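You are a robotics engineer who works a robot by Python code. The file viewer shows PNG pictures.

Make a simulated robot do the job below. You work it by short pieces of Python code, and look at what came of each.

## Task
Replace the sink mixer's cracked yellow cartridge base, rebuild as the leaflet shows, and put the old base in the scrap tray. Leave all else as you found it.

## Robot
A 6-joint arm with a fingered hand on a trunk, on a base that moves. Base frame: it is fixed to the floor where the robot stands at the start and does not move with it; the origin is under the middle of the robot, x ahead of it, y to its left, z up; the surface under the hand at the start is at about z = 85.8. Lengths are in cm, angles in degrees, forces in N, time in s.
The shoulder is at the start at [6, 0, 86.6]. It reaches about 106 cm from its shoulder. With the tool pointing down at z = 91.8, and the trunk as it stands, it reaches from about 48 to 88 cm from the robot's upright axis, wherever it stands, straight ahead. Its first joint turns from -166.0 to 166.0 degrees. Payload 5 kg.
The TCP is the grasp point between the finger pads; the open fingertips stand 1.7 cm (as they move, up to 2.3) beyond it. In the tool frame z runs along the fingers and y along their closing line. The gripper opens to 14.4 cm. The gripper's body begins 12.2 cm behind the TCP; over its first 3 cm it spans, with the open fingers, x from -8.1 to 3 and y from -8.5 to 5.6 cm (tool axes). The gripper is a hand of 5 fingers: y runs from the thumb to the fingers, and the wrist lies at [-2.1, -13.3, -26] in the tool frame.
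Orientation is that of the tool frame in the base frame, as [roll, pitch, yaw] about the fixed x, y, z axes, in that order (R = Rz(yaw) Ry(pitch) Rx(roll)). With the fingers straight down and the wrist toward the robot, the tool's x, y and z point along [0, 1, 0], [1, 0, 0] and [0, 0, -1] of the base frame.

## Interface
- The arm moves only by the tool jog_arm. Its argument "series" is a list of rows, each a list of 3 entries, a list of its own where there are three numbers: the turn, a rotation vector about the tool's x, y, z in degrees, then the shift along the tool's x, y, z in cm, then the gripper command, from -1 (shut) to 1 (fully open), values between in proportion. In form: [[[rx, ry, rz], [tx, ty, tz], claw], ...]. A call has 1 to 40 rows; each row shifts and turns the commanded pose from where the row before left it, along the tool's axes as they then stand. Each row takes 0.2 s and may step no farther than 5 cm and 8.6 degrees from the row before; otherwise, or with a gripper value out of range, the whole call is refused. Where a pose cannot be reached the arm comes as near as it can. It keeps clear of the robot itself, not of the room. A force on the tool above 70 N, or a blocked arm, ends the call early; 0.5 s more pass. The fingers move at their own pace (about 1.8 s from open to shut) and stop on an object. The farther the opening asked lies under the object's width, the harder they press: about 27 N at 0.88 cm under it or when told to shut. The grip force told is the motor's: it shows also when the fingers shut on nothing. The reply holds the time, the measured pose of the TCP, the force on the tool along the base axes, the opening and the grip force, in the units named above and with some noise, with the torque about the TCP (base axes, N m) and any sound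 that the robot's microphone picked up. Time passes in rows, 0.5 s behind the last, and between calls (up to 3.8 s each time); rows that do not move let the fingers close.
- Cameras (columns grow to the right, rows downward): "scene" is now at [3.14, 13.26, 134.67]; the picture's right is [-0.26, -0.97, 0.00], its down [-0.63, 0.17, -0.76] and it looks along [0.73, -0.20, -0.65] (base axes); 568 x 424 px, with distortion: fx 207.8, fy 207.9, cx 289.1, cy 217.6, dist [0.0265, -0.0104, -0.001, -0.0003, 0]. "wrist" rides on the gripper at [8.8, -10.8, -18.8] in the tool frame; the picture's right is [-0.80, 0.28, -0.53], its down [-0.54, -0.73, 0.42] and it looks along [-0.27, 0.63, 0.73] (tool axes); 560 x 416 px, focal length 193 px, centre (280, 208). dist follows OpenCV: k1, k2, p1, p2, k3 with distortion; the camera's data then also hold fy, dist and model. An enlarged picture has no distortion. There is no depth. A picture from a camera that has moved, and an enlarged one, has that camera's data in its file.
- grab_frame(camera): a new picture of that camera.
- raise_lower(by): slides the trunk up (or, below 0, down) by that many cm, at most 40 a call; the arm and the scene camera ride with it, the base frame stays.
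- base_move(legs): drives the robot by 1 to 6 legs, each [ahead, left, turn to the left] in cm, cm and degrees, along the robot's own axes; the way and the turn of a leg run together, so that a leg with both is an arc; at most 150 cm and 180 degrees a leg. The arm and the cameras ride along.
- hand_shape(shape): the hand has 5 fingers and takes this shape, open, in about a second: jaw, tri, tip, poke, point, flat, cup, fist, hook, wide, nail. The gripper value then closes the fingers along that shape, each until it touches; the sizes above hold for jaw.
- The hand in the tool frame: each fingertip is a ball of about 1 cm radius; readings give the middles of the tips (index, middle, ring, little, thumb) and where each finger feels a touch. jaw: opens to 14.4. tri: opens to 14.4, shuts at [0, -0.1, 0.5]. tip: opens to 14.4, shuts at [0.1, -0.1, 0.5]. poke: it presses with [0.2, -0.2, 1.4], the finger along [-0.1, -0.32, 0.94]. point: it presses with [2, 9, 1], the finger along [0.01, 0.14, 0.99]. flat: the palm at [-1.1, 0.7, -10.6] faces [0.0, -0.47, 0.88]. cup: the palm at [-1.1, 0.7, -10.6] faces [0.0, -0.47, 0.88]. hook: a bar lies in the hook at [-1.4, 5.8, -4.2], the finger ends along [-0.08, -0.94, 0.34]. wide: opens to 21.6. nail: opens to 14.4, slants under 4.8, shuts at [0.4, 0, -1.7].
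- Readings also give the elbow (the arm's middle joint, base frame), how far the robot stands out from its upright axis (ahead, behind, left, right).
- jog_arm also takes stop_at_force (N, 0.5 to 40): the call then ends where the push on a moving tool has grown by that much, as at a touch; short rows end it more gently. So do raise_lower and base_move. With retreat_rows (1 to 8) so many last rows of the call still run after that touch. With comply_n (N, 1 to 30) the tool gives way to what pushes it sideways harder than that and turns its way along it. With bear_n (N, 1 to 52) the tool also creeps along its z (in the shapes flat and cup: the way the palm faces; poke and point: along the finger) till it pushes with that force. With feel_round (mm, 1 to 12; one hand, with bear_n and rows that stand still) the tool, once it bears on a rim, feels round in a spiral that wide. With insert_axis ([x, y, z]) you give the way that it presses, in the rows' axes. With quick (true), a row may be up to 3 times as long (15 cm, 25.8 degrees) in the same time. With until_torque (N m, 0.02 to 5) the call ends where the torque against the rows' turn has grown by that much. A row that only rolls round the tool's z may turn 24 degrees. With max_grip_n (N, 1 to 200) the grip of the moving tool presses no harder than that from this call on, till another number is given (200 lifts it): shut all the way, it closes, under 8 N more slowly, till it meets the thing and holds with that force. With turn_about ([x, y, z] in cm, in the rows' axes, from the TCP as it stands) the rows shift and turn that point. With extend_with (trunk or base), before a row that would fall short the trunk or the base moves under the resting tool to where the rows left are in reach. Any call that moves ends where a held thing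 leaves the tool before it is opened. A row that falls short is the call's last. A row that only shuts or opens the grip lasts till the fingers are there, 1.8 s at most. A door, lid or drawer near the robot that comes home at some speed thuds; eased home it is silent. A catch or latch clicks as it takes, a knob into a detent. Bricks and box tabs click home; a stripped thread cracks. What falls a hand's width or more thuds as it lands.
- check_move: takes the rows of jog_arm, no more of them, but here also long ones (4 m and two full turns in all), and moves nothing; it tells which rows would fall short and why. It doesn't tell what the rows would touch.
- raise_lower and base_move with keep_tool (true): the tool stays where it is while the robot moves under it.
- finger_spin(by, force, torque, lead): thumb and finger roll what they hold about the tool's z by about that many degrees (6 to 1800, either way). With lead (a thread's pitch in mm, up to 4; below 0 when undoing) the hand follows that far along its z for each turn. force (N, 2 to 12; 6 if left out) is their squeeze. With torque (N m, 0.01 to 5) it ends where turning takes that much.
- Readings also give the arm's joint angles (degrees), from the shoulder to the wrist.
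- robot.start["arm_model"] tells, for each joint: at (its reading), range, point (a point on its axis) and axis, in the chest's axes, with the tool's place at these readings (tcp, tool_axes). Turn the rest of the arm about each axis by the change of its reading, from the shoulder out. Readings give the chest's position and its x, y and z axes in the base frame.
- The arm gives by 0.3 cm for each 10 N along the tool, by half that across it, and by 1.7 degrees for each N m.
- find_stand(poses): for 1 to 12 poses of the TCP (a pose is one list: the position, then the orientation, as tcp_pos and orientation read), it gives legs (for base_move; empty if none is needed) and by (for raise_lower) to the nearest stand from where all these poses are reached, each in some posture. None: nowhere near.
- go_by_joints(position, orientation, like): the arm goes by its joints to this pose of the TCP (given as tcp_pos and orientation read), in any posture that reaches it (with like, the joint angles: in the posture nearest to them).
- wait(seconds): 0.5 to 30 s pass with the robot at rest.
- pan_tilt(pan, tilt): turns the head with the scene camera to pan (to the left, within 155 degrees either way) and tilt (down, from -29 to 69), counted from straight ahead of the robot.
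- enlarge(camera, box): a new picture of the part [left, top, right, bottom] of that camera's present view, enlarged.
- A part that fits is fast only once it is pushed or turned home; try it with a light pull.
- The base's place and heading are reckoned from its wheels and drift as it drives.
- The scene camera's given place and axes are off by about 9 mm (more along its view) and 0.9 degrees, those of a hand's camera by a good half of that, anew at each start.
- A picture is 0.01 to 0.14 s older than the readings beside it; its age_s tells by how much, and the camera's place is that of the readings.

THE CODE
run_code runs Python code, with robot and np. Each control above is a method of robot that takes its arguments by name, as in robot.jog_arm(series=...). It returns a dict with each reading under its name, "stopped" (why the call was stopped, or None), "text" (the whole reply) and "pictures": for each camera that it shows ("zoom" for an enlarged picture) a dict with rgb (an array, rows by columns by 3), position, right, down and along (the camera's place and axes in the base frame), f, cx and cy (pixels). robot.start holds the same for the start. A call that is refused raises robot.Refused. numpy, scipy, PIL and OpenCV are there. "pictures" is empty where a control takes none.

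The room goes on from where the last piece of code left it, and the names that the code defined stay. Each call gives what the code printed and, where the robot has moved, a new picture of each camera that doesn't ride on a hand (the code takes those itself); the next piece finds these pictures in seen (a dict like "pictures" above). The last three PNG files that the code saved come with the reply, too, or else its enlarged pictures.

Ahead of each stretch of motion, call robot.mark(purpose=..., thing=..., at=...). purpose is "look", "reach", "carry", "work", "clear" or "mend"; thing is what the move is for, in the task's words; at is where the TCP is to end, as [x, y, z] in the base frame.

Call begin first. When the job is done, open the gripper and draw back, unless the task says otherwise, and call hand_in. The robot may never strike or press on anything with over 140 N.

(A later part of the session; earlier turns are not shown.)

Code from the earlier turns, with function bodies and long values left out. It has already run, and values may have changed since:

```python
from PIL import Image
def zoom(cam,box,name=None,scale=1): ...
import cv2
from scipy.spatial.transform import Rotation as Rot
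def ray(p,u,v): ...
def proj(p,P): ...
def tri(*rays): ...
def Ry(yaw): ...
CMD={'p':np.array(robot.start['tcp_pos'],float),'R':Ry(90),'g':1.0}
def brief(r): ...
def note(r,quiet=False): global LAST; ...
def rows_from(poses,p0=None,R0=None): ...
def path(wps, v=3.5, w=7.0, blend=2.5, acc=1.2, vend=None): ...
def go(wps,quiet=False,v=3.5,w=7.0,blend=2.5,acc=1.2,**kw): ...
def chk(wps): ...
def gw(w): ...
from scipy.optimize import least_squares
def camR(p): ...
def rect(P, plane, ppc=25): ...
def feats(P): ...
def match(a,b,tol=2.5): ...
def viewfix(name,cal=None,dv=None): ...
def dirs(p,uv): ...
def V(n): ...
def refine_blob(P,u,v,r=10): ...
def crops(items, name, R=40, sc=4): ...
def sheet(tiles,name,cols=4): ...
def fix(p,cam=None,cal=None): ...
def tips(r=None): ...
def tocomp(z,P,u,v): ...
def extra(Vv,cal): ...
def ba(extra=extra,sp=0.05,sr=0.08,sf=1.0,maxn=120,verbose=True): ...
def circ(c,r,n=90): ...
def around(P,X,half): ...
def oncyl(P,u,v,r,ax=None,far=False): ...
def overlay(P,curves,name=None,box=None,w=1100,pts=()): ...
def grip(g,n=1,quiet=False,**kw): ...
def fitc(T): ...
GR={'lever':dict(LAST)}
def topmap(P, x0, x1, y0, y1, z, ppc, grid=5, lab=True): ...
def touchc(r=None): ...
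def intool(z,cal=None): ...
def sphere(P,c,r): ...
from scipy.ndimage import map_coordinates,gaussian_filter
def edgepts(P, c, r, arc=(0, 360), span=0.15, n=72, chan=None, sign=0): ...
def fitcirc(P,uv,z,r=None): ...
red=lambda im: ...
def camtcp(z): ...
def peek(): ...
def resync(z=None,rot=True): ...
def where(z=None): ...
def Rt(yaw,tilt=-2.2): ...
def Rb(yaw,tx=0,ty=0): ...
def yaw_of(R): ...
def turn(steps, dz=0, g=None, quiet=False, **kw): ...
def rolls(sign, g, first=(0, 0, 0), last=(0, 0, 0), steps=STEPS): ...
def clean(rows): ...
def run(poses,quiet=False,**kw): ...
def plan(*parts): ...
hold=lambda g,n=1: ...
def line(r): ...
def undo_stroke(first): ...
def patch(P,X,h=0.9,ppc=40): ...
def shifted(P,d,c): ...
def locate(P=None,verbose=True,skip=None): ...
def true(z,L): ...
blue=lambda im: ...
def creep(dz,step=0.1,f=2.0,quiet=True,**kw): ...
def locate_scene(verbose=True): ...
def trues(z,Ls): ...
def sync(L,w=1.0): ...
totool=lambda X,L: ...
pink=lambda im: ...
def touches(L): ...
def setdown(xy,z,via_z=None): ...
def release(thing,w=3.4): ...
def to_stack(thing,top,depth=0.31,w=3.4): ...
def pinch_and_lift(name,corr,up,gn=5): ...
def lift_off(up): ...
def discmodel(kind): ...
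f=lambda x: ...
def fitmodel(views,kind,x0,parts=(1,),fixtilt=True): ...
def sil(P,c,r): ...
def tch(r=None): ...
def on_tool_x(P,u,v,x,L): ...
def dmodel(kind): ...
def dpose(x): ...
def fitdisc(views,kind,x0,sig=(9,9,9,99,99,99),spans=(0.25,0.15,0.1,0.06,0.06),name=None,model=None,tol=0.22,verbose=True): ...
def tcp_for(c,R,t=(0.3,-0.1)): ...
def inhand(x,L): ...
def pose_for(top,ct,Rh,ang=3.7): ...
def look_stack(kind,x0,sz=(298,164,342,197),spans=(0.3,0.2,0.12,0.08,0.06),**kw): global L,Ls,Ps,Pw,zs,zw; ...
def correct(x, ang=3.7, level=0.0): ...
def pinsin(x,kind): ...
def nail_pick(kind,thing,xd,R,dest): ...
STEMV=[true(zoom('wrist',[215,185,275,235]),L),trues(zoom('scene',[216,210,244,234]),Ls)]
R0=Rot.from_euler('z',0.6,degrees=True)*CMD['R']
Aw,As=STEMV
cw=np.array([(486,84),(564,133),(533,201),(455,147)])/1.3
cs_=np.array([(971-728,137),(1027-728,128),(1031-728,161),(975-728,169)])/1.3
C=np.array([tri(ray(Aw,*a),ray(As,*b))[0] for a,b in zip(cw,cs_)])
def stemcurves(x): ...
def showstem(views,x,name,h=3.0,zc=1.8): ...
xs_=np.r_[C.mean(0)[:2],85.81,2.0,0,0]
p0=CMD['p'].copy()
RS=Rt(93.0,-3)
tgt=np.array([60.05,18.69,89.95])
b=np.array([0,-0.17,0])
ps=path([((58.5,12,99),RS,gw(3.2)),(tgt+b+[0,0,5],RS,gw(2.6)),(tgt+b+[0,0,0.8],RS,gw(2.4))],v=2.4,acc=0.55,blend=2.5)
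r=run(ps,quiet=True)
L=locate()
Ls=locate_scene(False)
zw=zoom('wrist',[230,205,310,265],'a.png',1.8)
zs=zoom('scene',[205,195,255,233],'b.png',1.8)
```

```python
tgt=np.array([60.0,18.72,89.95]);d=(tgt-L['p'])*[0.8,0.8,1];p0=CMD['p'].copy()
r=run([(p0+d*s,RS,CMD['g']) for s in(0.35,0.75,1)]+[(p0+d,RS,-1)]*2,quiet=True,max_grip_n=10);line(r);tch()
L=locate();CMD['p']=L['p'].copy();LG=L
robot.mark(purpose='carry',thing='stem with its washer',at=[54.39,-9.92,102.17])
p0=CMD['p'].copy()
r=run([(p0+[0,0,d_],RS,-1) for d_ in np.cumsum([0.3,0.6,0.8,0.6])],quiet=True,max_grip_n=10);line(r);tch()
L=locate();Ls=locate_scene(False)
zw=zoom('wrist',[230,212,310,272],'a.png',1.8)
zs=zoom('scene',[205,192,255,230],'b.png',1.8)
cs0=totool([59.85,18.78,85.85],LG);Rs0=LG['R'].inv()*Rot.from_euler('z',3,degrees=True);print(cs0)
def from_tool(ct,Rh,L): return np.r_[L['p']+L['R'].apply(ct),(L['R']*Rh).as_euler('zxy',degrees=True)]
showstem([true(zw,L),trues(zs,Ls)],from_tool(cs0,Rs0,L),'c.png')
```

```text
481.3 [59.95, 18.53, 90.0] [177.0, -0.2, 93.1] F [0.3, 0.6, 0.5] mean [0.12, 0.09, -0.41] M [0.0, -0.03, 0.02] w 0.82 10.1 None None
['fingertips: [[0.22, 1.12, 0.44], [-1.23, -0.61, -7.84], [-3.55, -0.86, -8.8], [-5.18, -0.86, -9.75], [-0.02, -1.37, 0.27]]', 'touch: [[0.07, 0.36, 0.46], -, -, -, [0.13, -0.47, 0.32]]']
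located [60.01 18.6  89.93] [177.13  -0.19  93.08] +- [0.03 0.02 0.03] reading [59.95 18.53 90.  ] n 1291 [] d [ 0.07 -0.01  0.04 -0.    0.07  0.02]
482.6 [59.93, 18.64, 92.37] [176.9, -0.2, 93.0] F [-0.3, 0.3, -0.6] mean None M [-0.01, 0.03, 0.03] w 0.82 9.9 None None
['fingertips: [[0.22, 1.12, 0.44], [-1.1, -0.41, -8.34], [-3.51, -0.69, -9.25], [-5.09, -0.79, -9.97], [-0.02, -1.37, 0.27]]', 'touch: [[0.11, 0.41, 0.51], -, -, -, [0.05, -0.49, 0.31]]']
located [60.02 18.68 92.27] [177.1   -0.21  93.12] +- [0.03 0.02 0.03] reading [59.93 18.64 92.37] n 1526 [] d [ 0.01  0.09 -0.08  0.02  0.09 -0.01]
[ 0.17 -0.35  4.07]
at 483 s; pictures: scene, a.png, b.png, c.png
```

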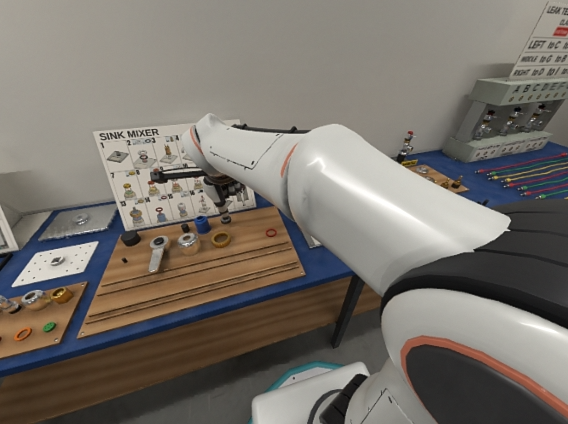

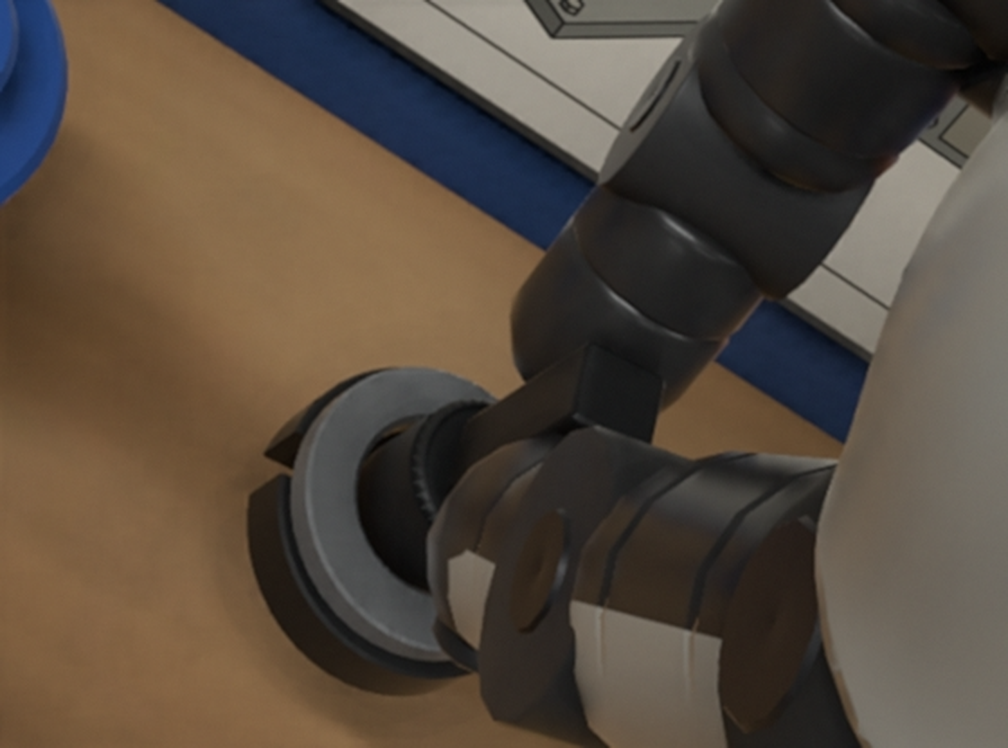

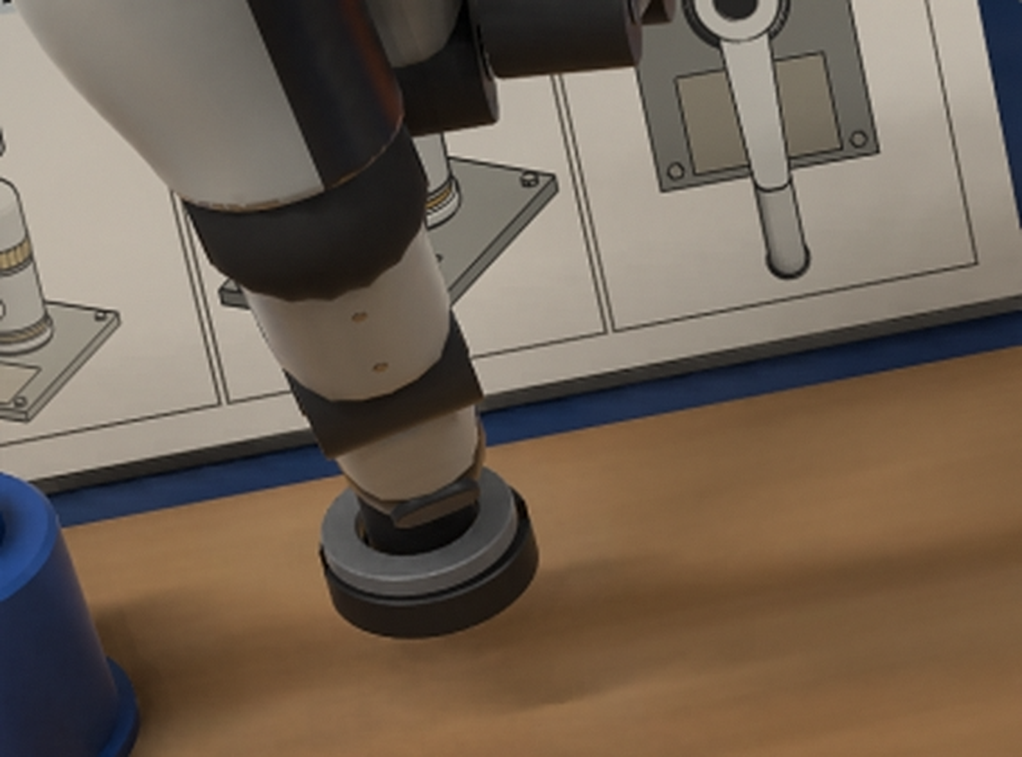

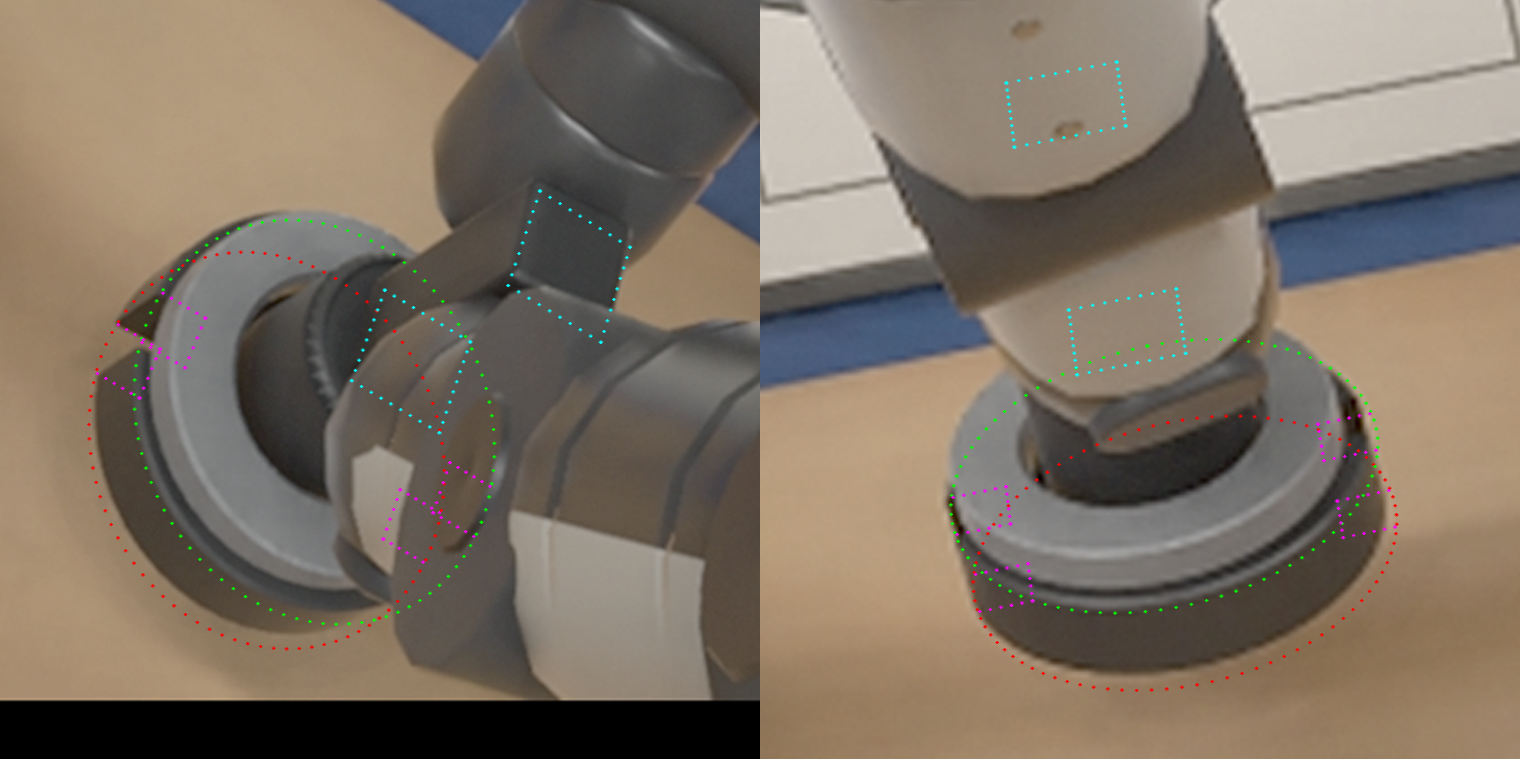

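```python
RF=1.64;TF=0.74
def fitstem(views,x0,pts=(),name=None,sig=(9,9,9,99,6,6)):
    x=np.array(x0,float);x0=x.copy();ims=[gaussian_filter(P['rgb'].astype(float).mean(2),0.7) for P in views]
    a=np.linspace(0,2*np.pi,90,endpoint=False);M=np.c_[RF*np.cos(a),RF*np.sin(a),0*a+0.01];N=np.c_[np.cos(a),np.sin(a),0*a]
    for sp in(0.3,0.15,0.08,0.06):
        c,R=dpose(x);X=c+R.apply(M);Nn=R.apply(N);s=np.linspace(-sp-.04,sp+.04,41);obs=[]
        for P,im in zip(views,ims):
            v=P['position']-c;v[2]=0;v/=np.linalg.norm(v);idx=[];U=[];n2=[]
            for i in np.where((Nn@v>0.05)&(abs(M[:,0])>0.3))[0]:
                uv=proj(P,X[i]+np.outer(s,Nn[i]))
                if uv.min()<2 or uv[:,0].max()>im.shape[1]-2 or uv[:,1].max()>im.shape[0]-2: continue
                pr=map_coordinates(im,[uv[:,1]-.5,uv[:,0]-.5],order=1);g=np.gradient(pr);j=g[2:-2].argmax()+2
                if g[j]/(s[1]-s[0])<90 or pr[max(0,j-8)]>75: continue
                w=np.maximum(g-0.5*g[j],0)*(abs(np.arange(41)-j)<8);q=(uv*w[:,None]).sum(0)/w.sum()
                t2=np.diff(proj(P,[X[i],X[i]+0.05*np.cross([0,0,1],Nn[i])]),axis=0)[0];t2/=np.linalg.norm(t2);idx.append(i);U.append(q);n2.append([t2[1],-t2[0]])
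            if idx: obs.append((P,np.array(idx),np.array(U),np.array(n2),P['f']/((c-P['position'])@P['along'])))
        def f(x):
            c,R=dpose(x);out=[]
            for P,idx,U,n2,sc in obs:
                e=((proj(P,c+R.apply(M[idx]))-U)*n2).sum(1)/sc/max(0.015,sp/8);out.append(np.sign(e)*np.sqrt(np.log1p(e**2))*0.6)
            for P,uv,m in pts: out.append((proj(P,c+R.apply(m))[0]-uv)/(P['f']/((c-P['position'])@P['along']))/0.025)
            return np.concatenate(out+[(x-x0)/np.array(sig)*3])
        S=least_squares(f,x,x_scale=[.1,.1,.1,3,3,3]);x=S.x
    print('stem',x,'+-',np.sqrt(np.diag(np.linalg.inv(S.jac.T@S.jac))),[len(o[1]) for o in obs])
    if name: showstem(views,x,name)
    return x
Pw=true(zw,L);Ps=trues(zs,Ls)
SP=[((264,453),(0.235,1.62,0)),((249,497),(-0.235,1.62,0)),((279,474),(-0.235,1.62,TF)),((591,343),(0.41,0.41,4.58)),((663,380),(0.41,-0.41,4.58)),((573,417),(-0.41,0.41,4.58))]
xs_=fitstem([Pw,Ps],from_tool(cs0,Rs0,L),[(Pw,np.array(u)/1.8,m) for u,m in SP],'c.png');cS,RhS=inhand(xs_,L);ZS0=zw
```

```text
stem [59.93 18.9  88.29  7.22 -0.24 -0.11] +- [0.01 0.01 0.01 0.53 0.21 0.24] [38, 39]
in tool: top centre [ 0.22 -0.28  3.98] normal [ 0.01  0.05 -1.  ] hole line [0.07 1.   0.05]
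at 483 s; pictures: c.png
```

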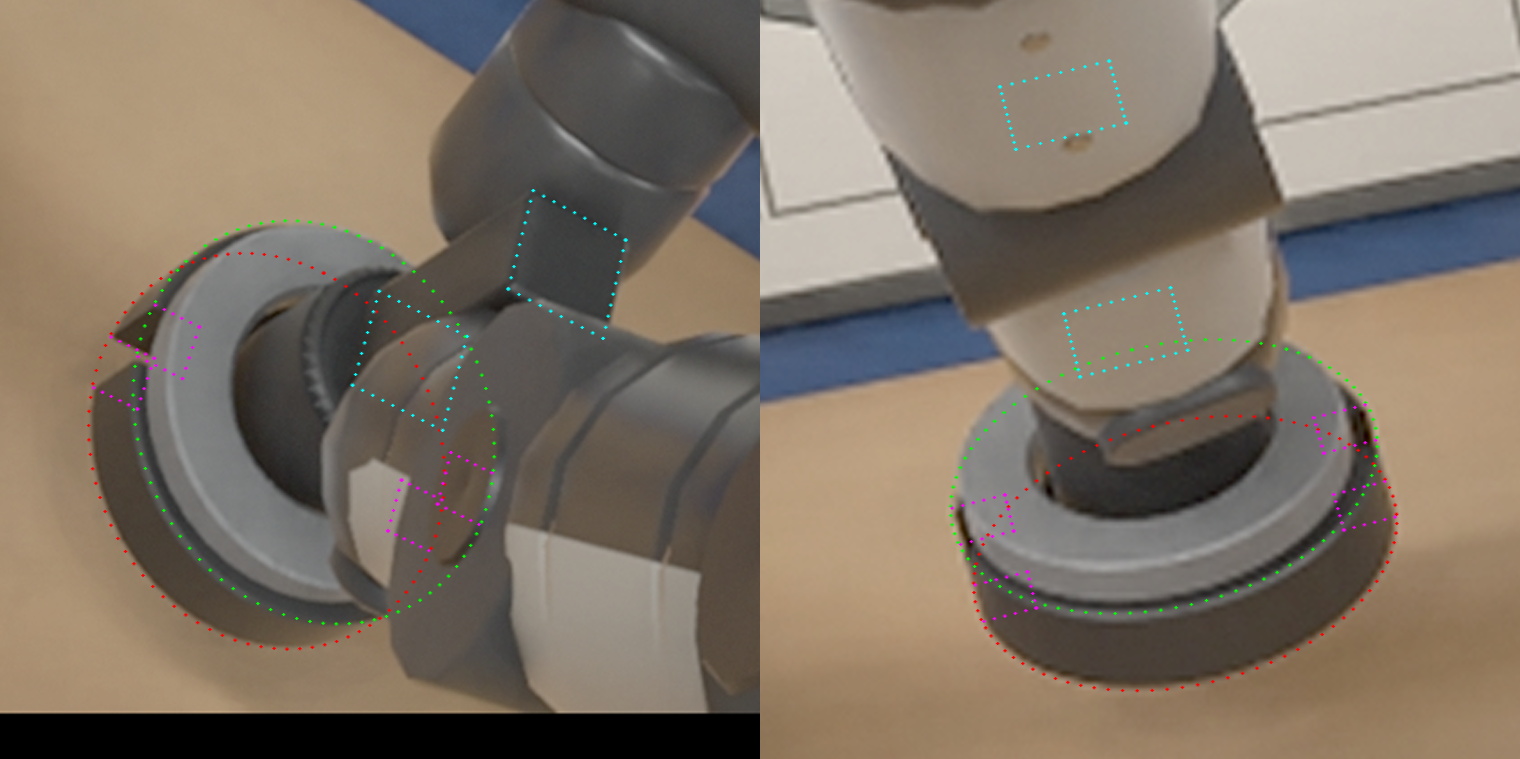

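```python
CMD['p']=L['p'].copy()
p1,R1=pose_for((54.235,-9.855,99.1),cS,RhS,3.3);print(p1,R1.as_euler('xyz',degrees=True))
b=np.array([0.03,0.17,0.0])
r=go([(CMD['p']+[0,-1,6],None,None),((55,-3,105),R1,None),(p1+b+[0,0,1.8],R1,None),(p1+b,R1,None)],quiet=True,v=2.4,acc=0.55,blend=3,max_grip_n=10);line(r);tch()
def look_stem():
    global L,Ls,zw,zs,Pw,Ps
    L=locate();Ls=locate_scene(False)
    zw=zoom('wrist',[230,212,310,272],'a.png',1.8);zs=zoom('scene',[298,162,342,195],'b.png',1.8);Pw=true(zw,L);Ps=trues(zs,Ls)
    x0=from_tool(cS,RhS,L);print('by hand pose',x0)
    x=fitstem([Pw,Ps],x0,[],'c.png',sig=(.3,.3,.3,.3,1,1));return x0,x
xa,xb=look_stem()
```

```text
[ 54.32 -10.1  103.09] [177.2   -0.45  89.2 ]
487.1 [54.13, -10.09, 103.17] [177.3, -0.5, 89.3] F [0.3, 0.2, 0.9] mean None M [-0.01, -0.01, 0.02] w 0.75 9.8 None None
['fingertips: [[0.22, 1.12, 0.44], [-1.11, -0.37, -8.3], [-3.64, -0.66, -9.28], [-5.09, -0.79, -9.97], [0.06, -1.34, 0.37]]', 'touch: [[0.14, 0.41, 0.53], -, -, -, [0.05, -0.5, 0.39]]']
located [ 54.3  -10.16 103.1 ] [177.48  -0.5   89.21] +- [0.02 0.01 0.02] reading [ 54.13 -10.09 103.17] n 592 ['BR', 'FR', 'pBL', 'pFL', 'pFR', 'rF'] d [ 0.06 -0.08  0.02  0.02 -0.08 -0.04]
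by hand pose [54.2  -9.91 99.12  3.3   0.05  0.28]
stem [54.26 -9.92 99.04  3.3   0.17  0.24] +- [0.01 0.01 0.01 0.1  0.3  0.32] [38, 29]
at 487 s; pictures: scene, a.png, b.png, c.png
```

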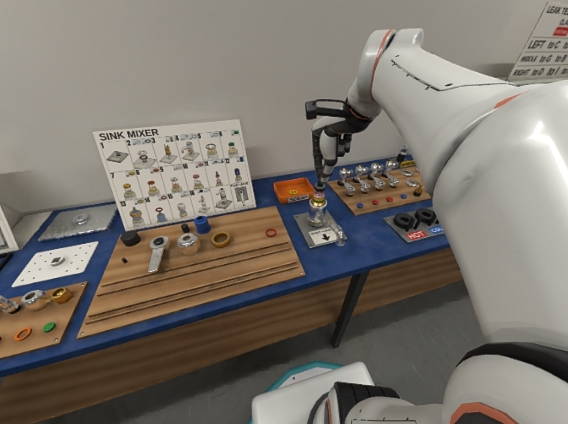

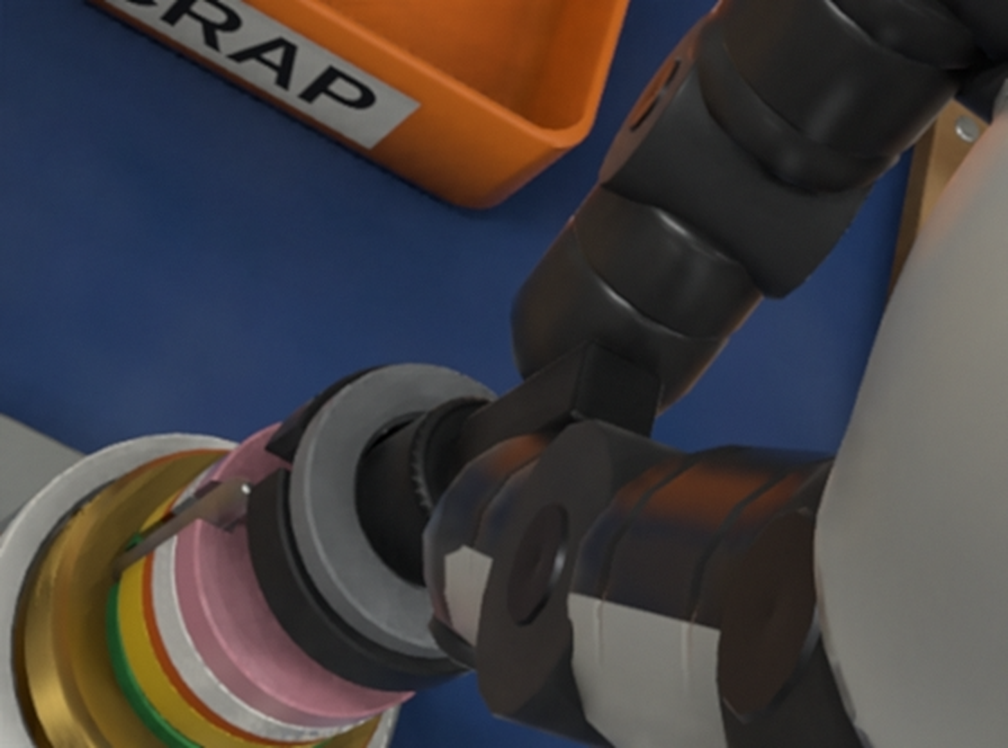

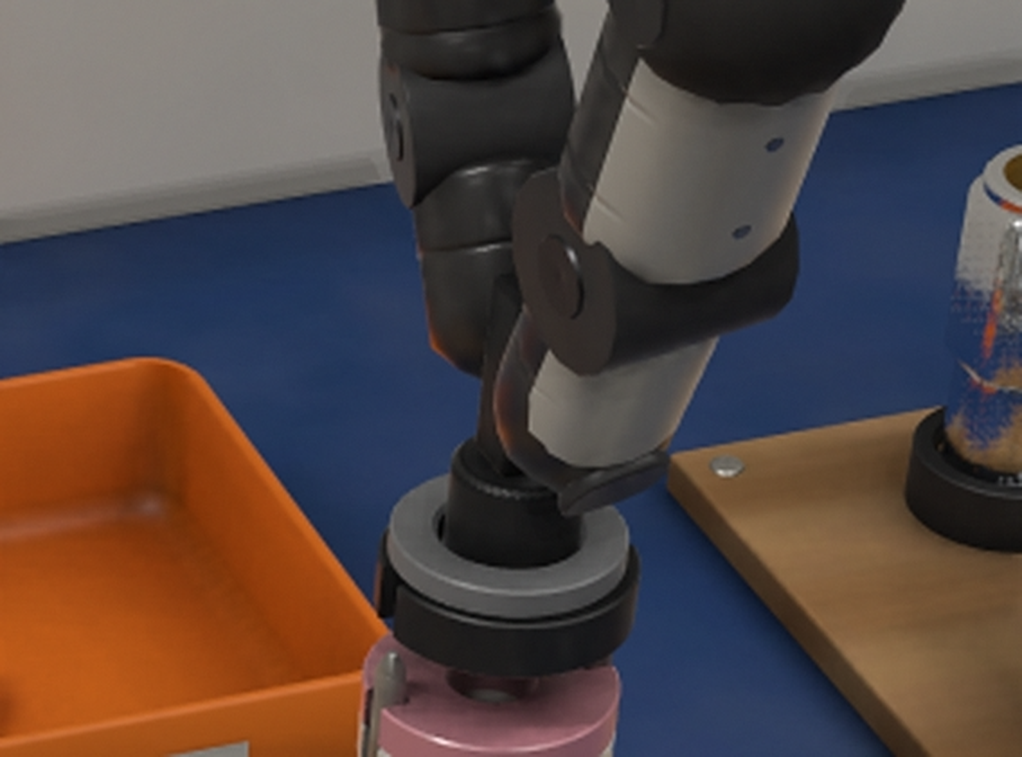

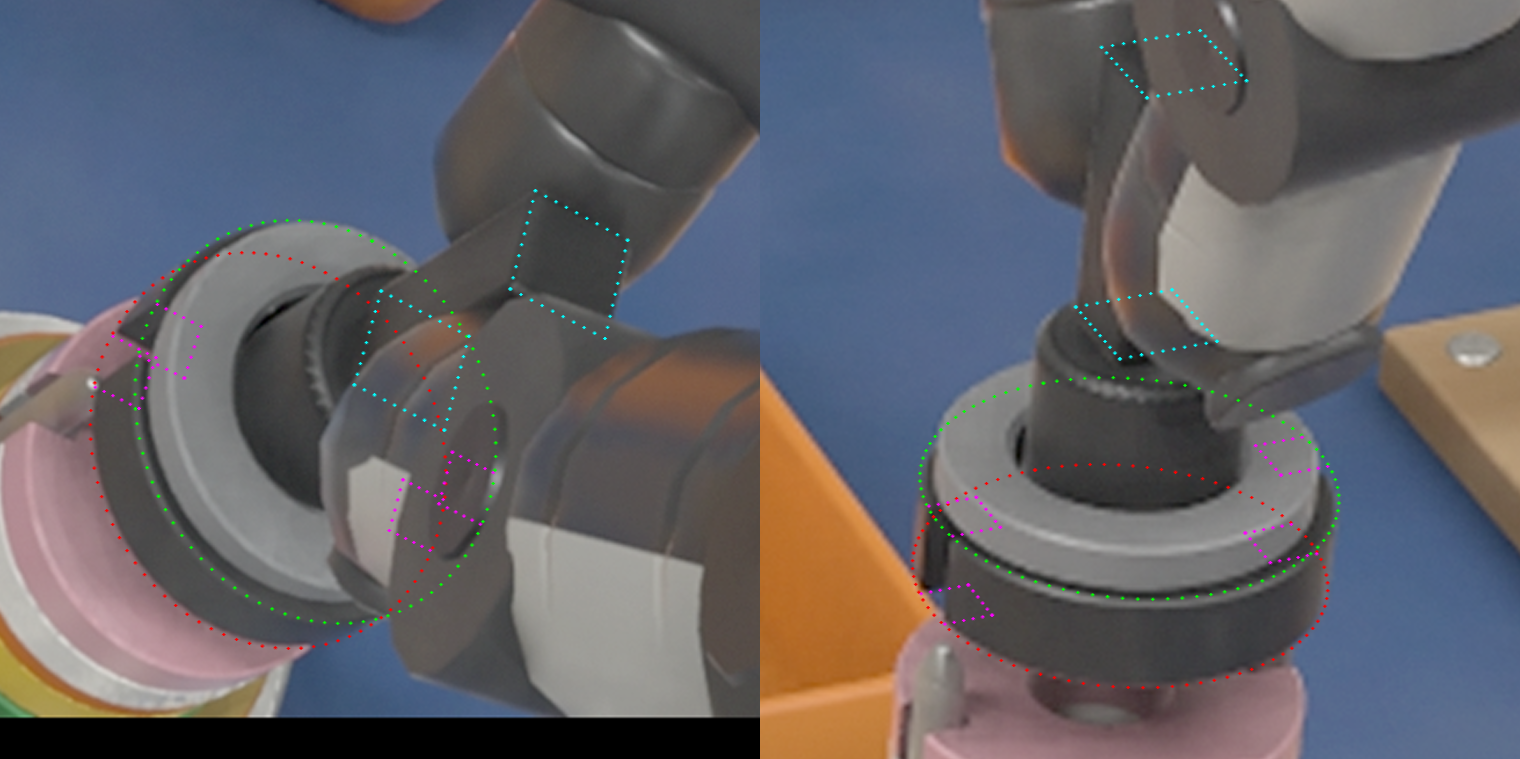

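```python
SP=[((266,448),(0.235,1.62,0)),((251,492),(-0.235,1.62,0)),((281,470),(-0.235,1.62,TF)),((591,339),(0.41,0.41,4.58)),((663,376),(0.41,-0.41,4.58)),((573,413),(-0.41,0.41,4.58))]
xb=fitstem([Pw,Ps],xb,[(Pw,np.array(u)/1.8,m) for u,m in SP]+[(Ps,np.array((378,611))/1.8,(0.235,1.62,0)),(Ps,np.array((395,637))/1.8,(-0.235,1.62,0))]);cS,RhS=inhand(xb,L)
p0,R0=correct(xb,ang=3.3,level=0);print(p0-CMD['p'])
dz=xb[2]-98.74
r=run([(p0+[0,0,-dz/2],R0,-1),(p0+[0,0,-dz],R0,-1)],quiet=True,max_grip_n=10);line(r)
xa,xb=look_stem()
```

```text
stem [54.26 -9.91 99.05  2.03  0.32  0.41] +- [0.01 0.01 0.01 0.49 0.22 0.24] [38, 30]
in tool: top centre [ 0.22 -0.23  4.05] normal [ 0.    0.05 -1.  ] hole line [0.05 1.   0.05]
[-0.02  0.06  0.  ]
488.6 [54.16, -9.91, 102.82] [176.9, -0.3, 90.2] F [-0.2, -0.1, 0.1] mean None M [0.02, 0.01, 0.02] w 0.83 9.6 None None
located [ 54.3   -9.98 102.78] [176.98  -0.34  90.19] +- [0.02 0.01 0.02] reading [ 54.16  -9.91 102.82] n 632 ['BR', 'FR', 'pBL', 'pFL', 'pFR', 'rF'] d [ 0.11  0.05  0.06 -0.03 -0.02 -0.02]
by hand pose [54.28 -9.74 98.72  3.01  0.16 -0.08]
stem [54.19 -9.74 98.78  3.01  0.04 -0.  ] +- [0.01 0.01 0.02 0.1  0.31 0.32] [38, 30]
at 489 s; pictures: scene, a.png, b.png, c.png
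```

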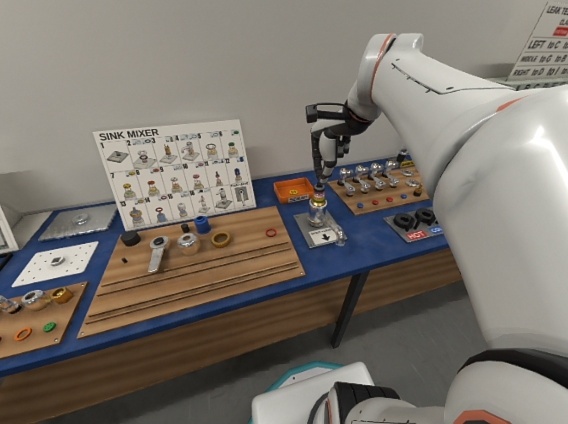

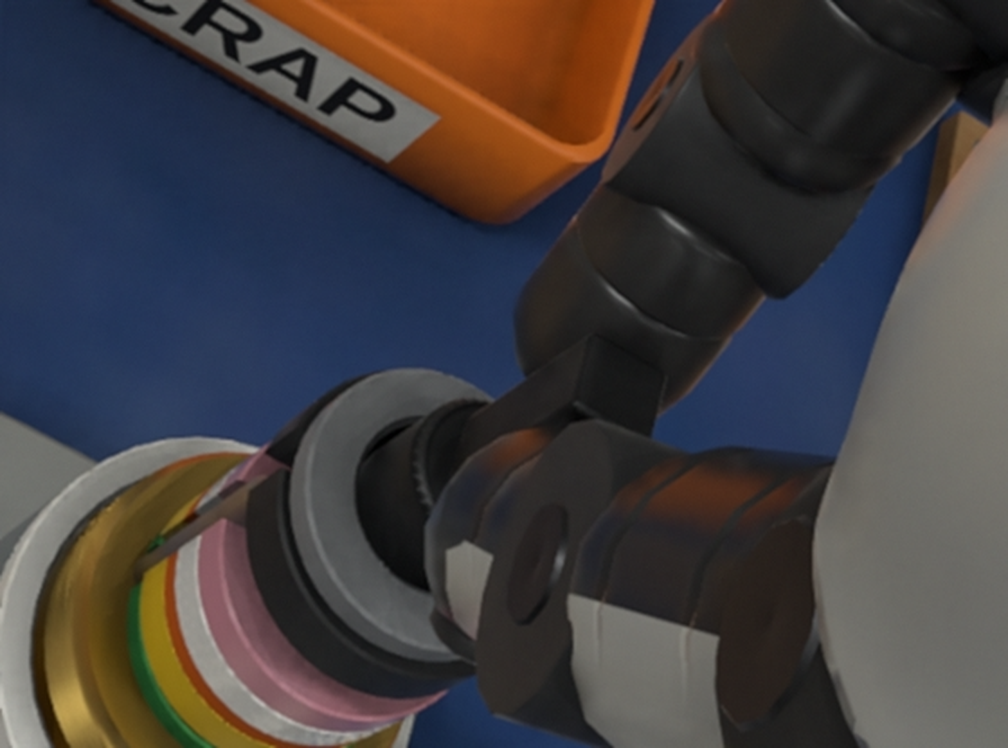

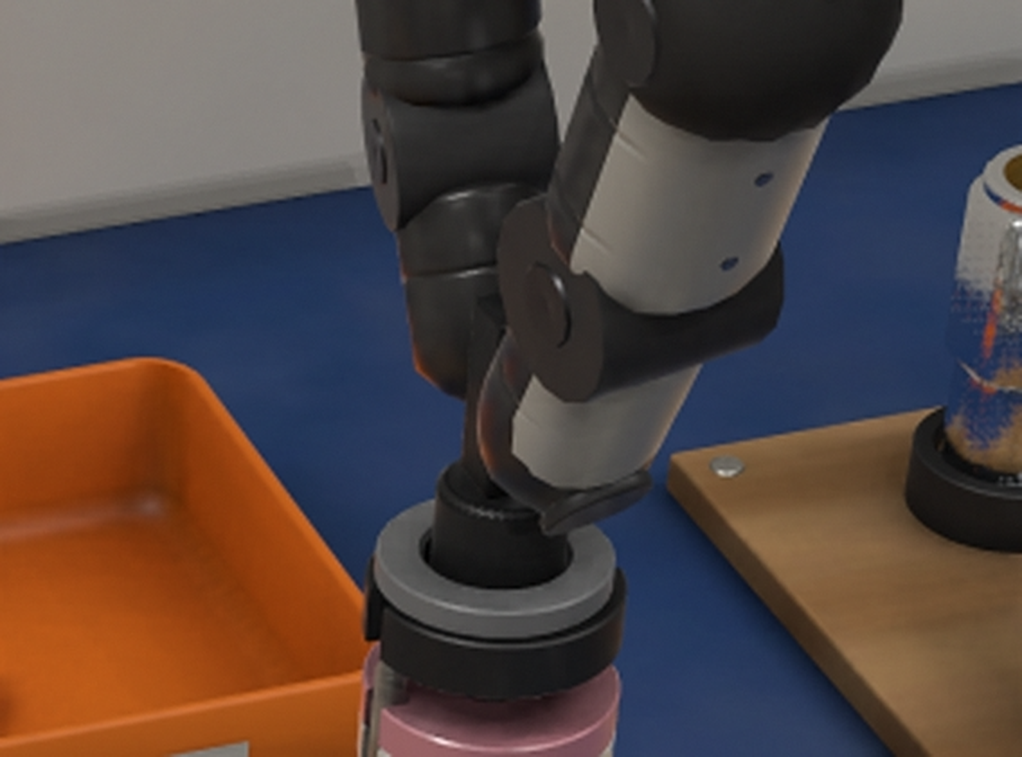

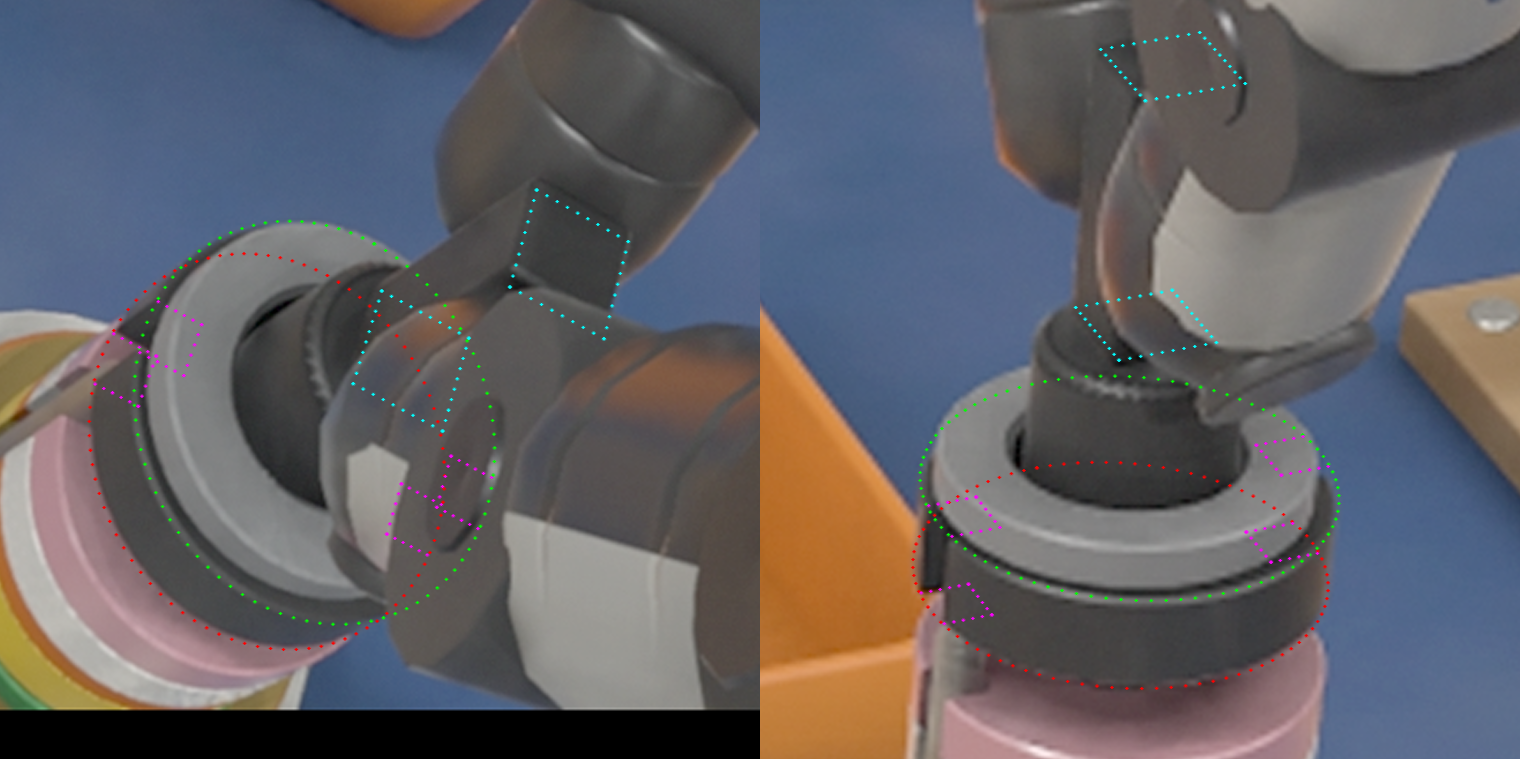

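```python
p0=CMD['p']+[0.015,-0.09,0];R0=CMD['R']
r=run([(p0+[0,0,-d_],R0,-1) for d_ in (0.06,0.25,0.45,0.6,0.7,0.78)],quiet=True,stop_at_force=3,max_grip_n=10);line(r)
xa,xb=look_stem()
```

```text
490.0 [54.09, -9.97, 102.25] [176.9, -0.4, 90.2] F [-0.3, -0.2, 0.9] mean None M [0.01, 0.01, 0.01] w 0.83 9.9 None None
located [ 54.26 -10.07 102.1 ] [176.96  -0.32  90.21] +- [0.02 0.01 0.02] reading [ 54.09  -9.97 102.25] n 606 ['BR', 'FR', 'pBL', 'pFL', 'pFR', 'rF'] d [ 0.06 -0.05  0.09 -0.01  0.   -0.03]
by hand pose [54.25 -9.83 98.04  3.03  0.14 -0.11]
stem [54.27 -9.86 98.03  3.03  0.08 -0.04] +- [0.01 0.01 0.01 0.1  0.29 0.32] [37, 37]
at 490 s; pictures: scene, a.png, b.png, c.png
```

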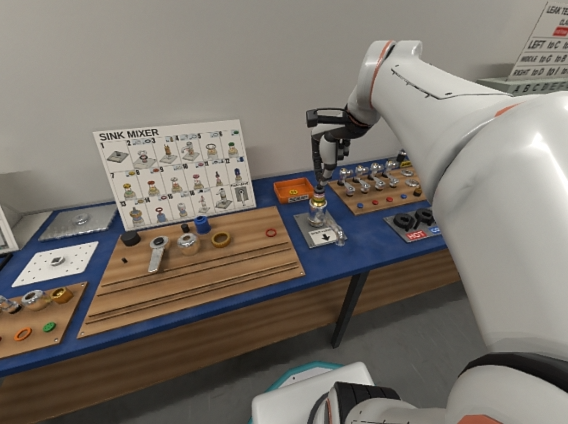

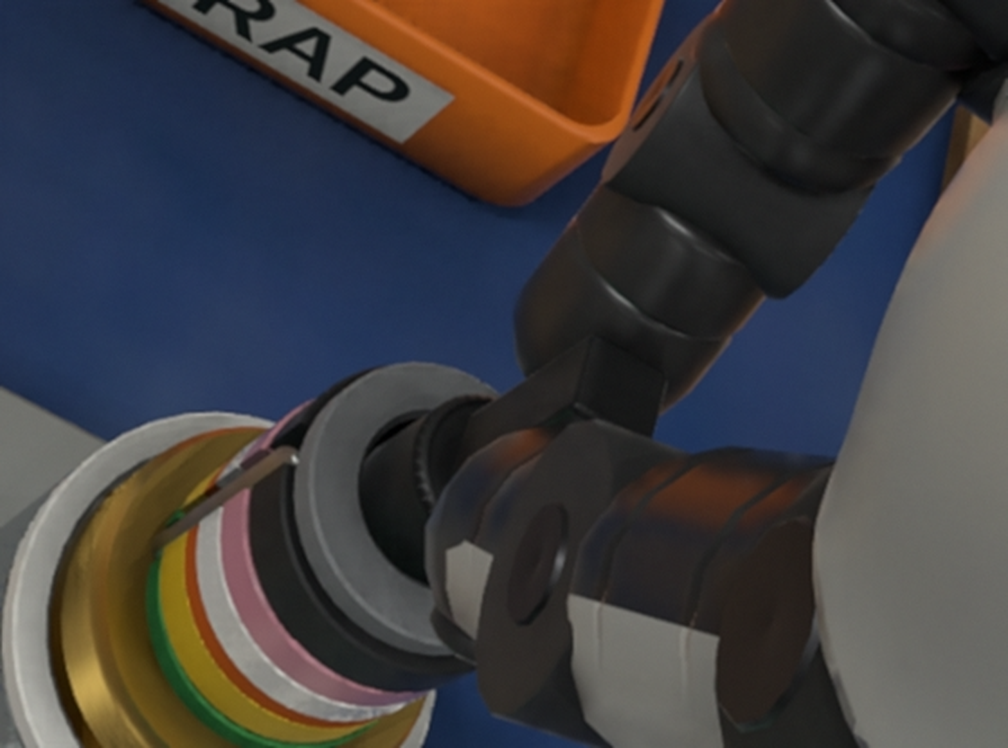

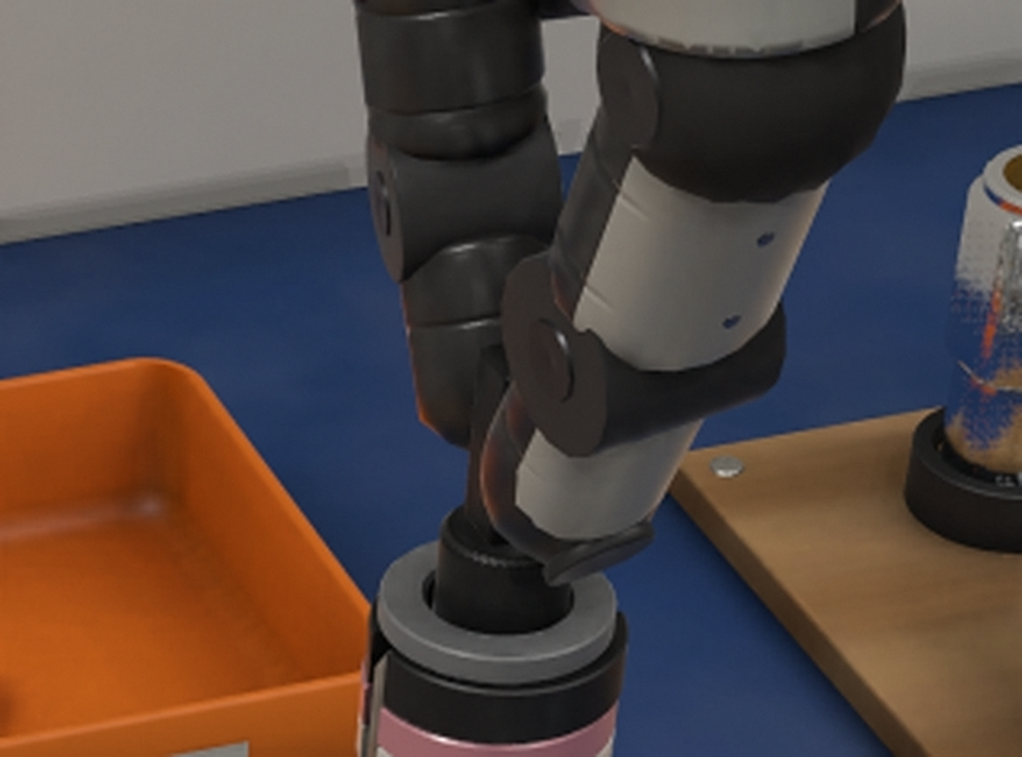

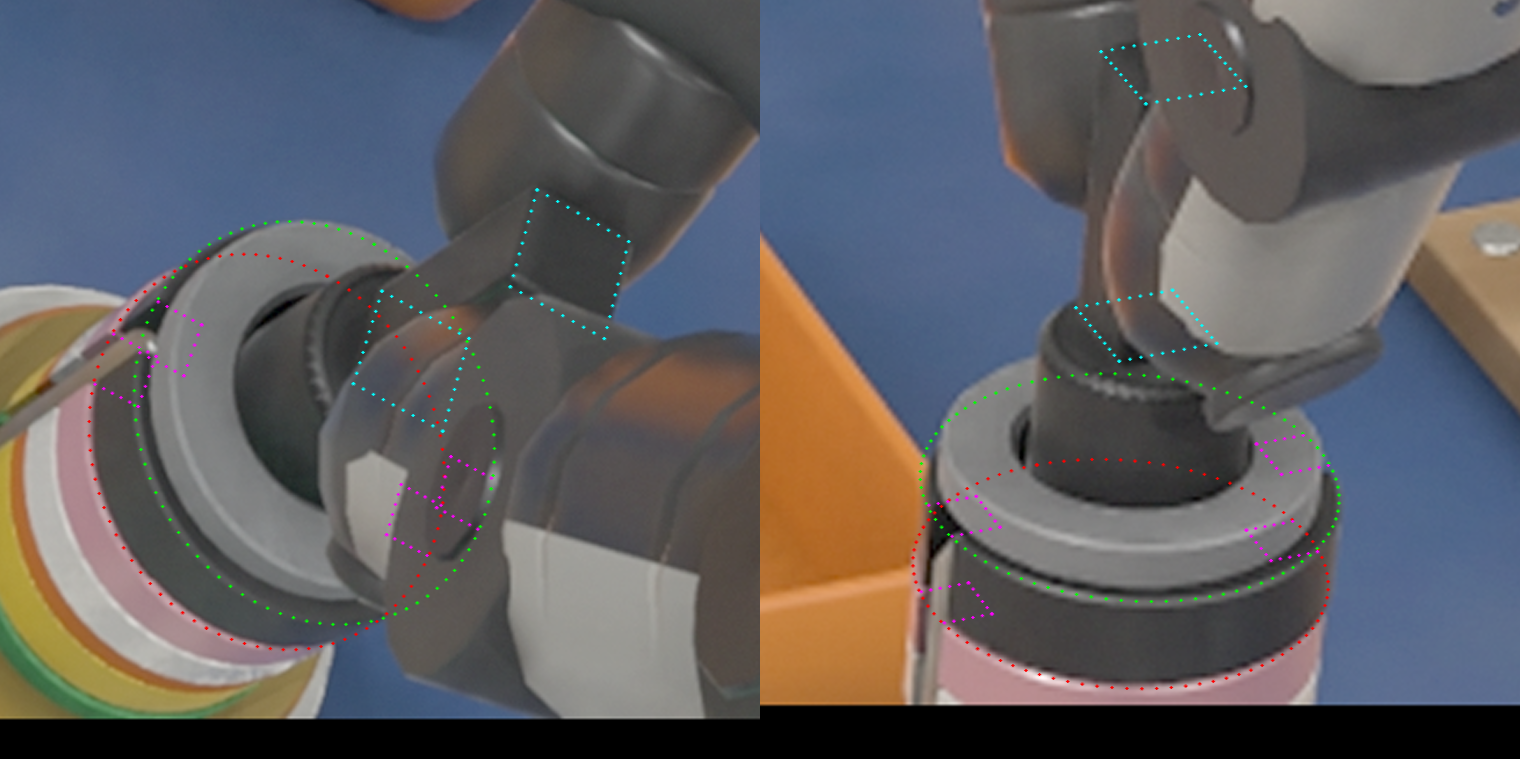

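```python
print(GR.keys())
robot.mark(purpose='clear',thing='stem with its washer',at=[55,-6.5,106])
CMD['p']=L['p'].copy();p0=CMD['p'].copy();RH=Rt(122,-2.45)
ps=plan(hold(gw(3.0)),lambda:path([((p0[0],p0[1],104.8),None,gw(4.5)),((55,-6.0,106),Rt(100,-2.45),gw(8))],v=1.6,acc=0.6,blend=0.8))
r=run(ps,quiet=True);line(r)
robot.mark(purpose='reach',thing='blue housing',at=[60.46,26.23,89.33])
r=note(robot.hand_shape(shape='tri'),True);CMD['g']=1
zs=zoom('scene',[298,162,342,204],'c.png',1.5)
ps=path([((58.5,16,101),RH,gw(6.5)),((60.45,26.0,97),RH,gw(6)),((60.45,26.0,93.3),RH,gw(5.6))],v=2.8,acc=0.6,blend=2.5)
r=run(ps,quiet=True);line(r);tch()
L=locate();Ls=locate_scene(False)
zw=zoom('wrist',[215,205,315,280],'a.png',1.8)
zs=zoom('scene',[178,200,228,238],'b.png',1.8);Pw=true(zw,L);Ps=trues(zs,Ls)
```

```text
dict_keys(['lever', 'lever_up', 'lever_down', 'dome', 'dome_down', 'ring', 'nut', 'nut_cmd', 'nut_down', 'housing', 'housing_L', 'housing_down', 'housing_down_L', 'stem', 'stem_L', 'stem_up_L', 'stem_down', 'stem_down_L', 'pink', 'pink_L', 'pink_up_L', 'pink_down_L', 'white_L', 'white_z', 'orange_L', 'orange_z'])
493.1 [54.98, -5.92, 106.02] [177.4, 0.1, 100.0] F [1.4, -0.2, -0.4] mean None M [0.03, -0.02, 0.0] w 7.67 0.1 None None
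499.8 [60.38, 26.05, 93.31] [177.4, 0.1, 121.9] F [0.3, -0.7, -0.2] mean None M [0.03, 0.0, -0.02] w 5.68 0.1 None None
['fingertips: [[1.17, 3.78, 0.61], [-1.24, 3.8, 0.62], [-3.51, -1.01, -7.8], [-5.19, -1.24, -8.89], [0.02, -4.04, 0.37]]']
located [60.46 26.12 93.22] [177.47   0.02 121.88] +- [0.01 0.02 0.02] reading [60.38 26.05 93.31] n 1001 ['BR'] d [ 0.15  0.1   0.01 -0.08 -0.    0.06]
at 500 s; pictures: scene, c.png, a.png, b.png
```

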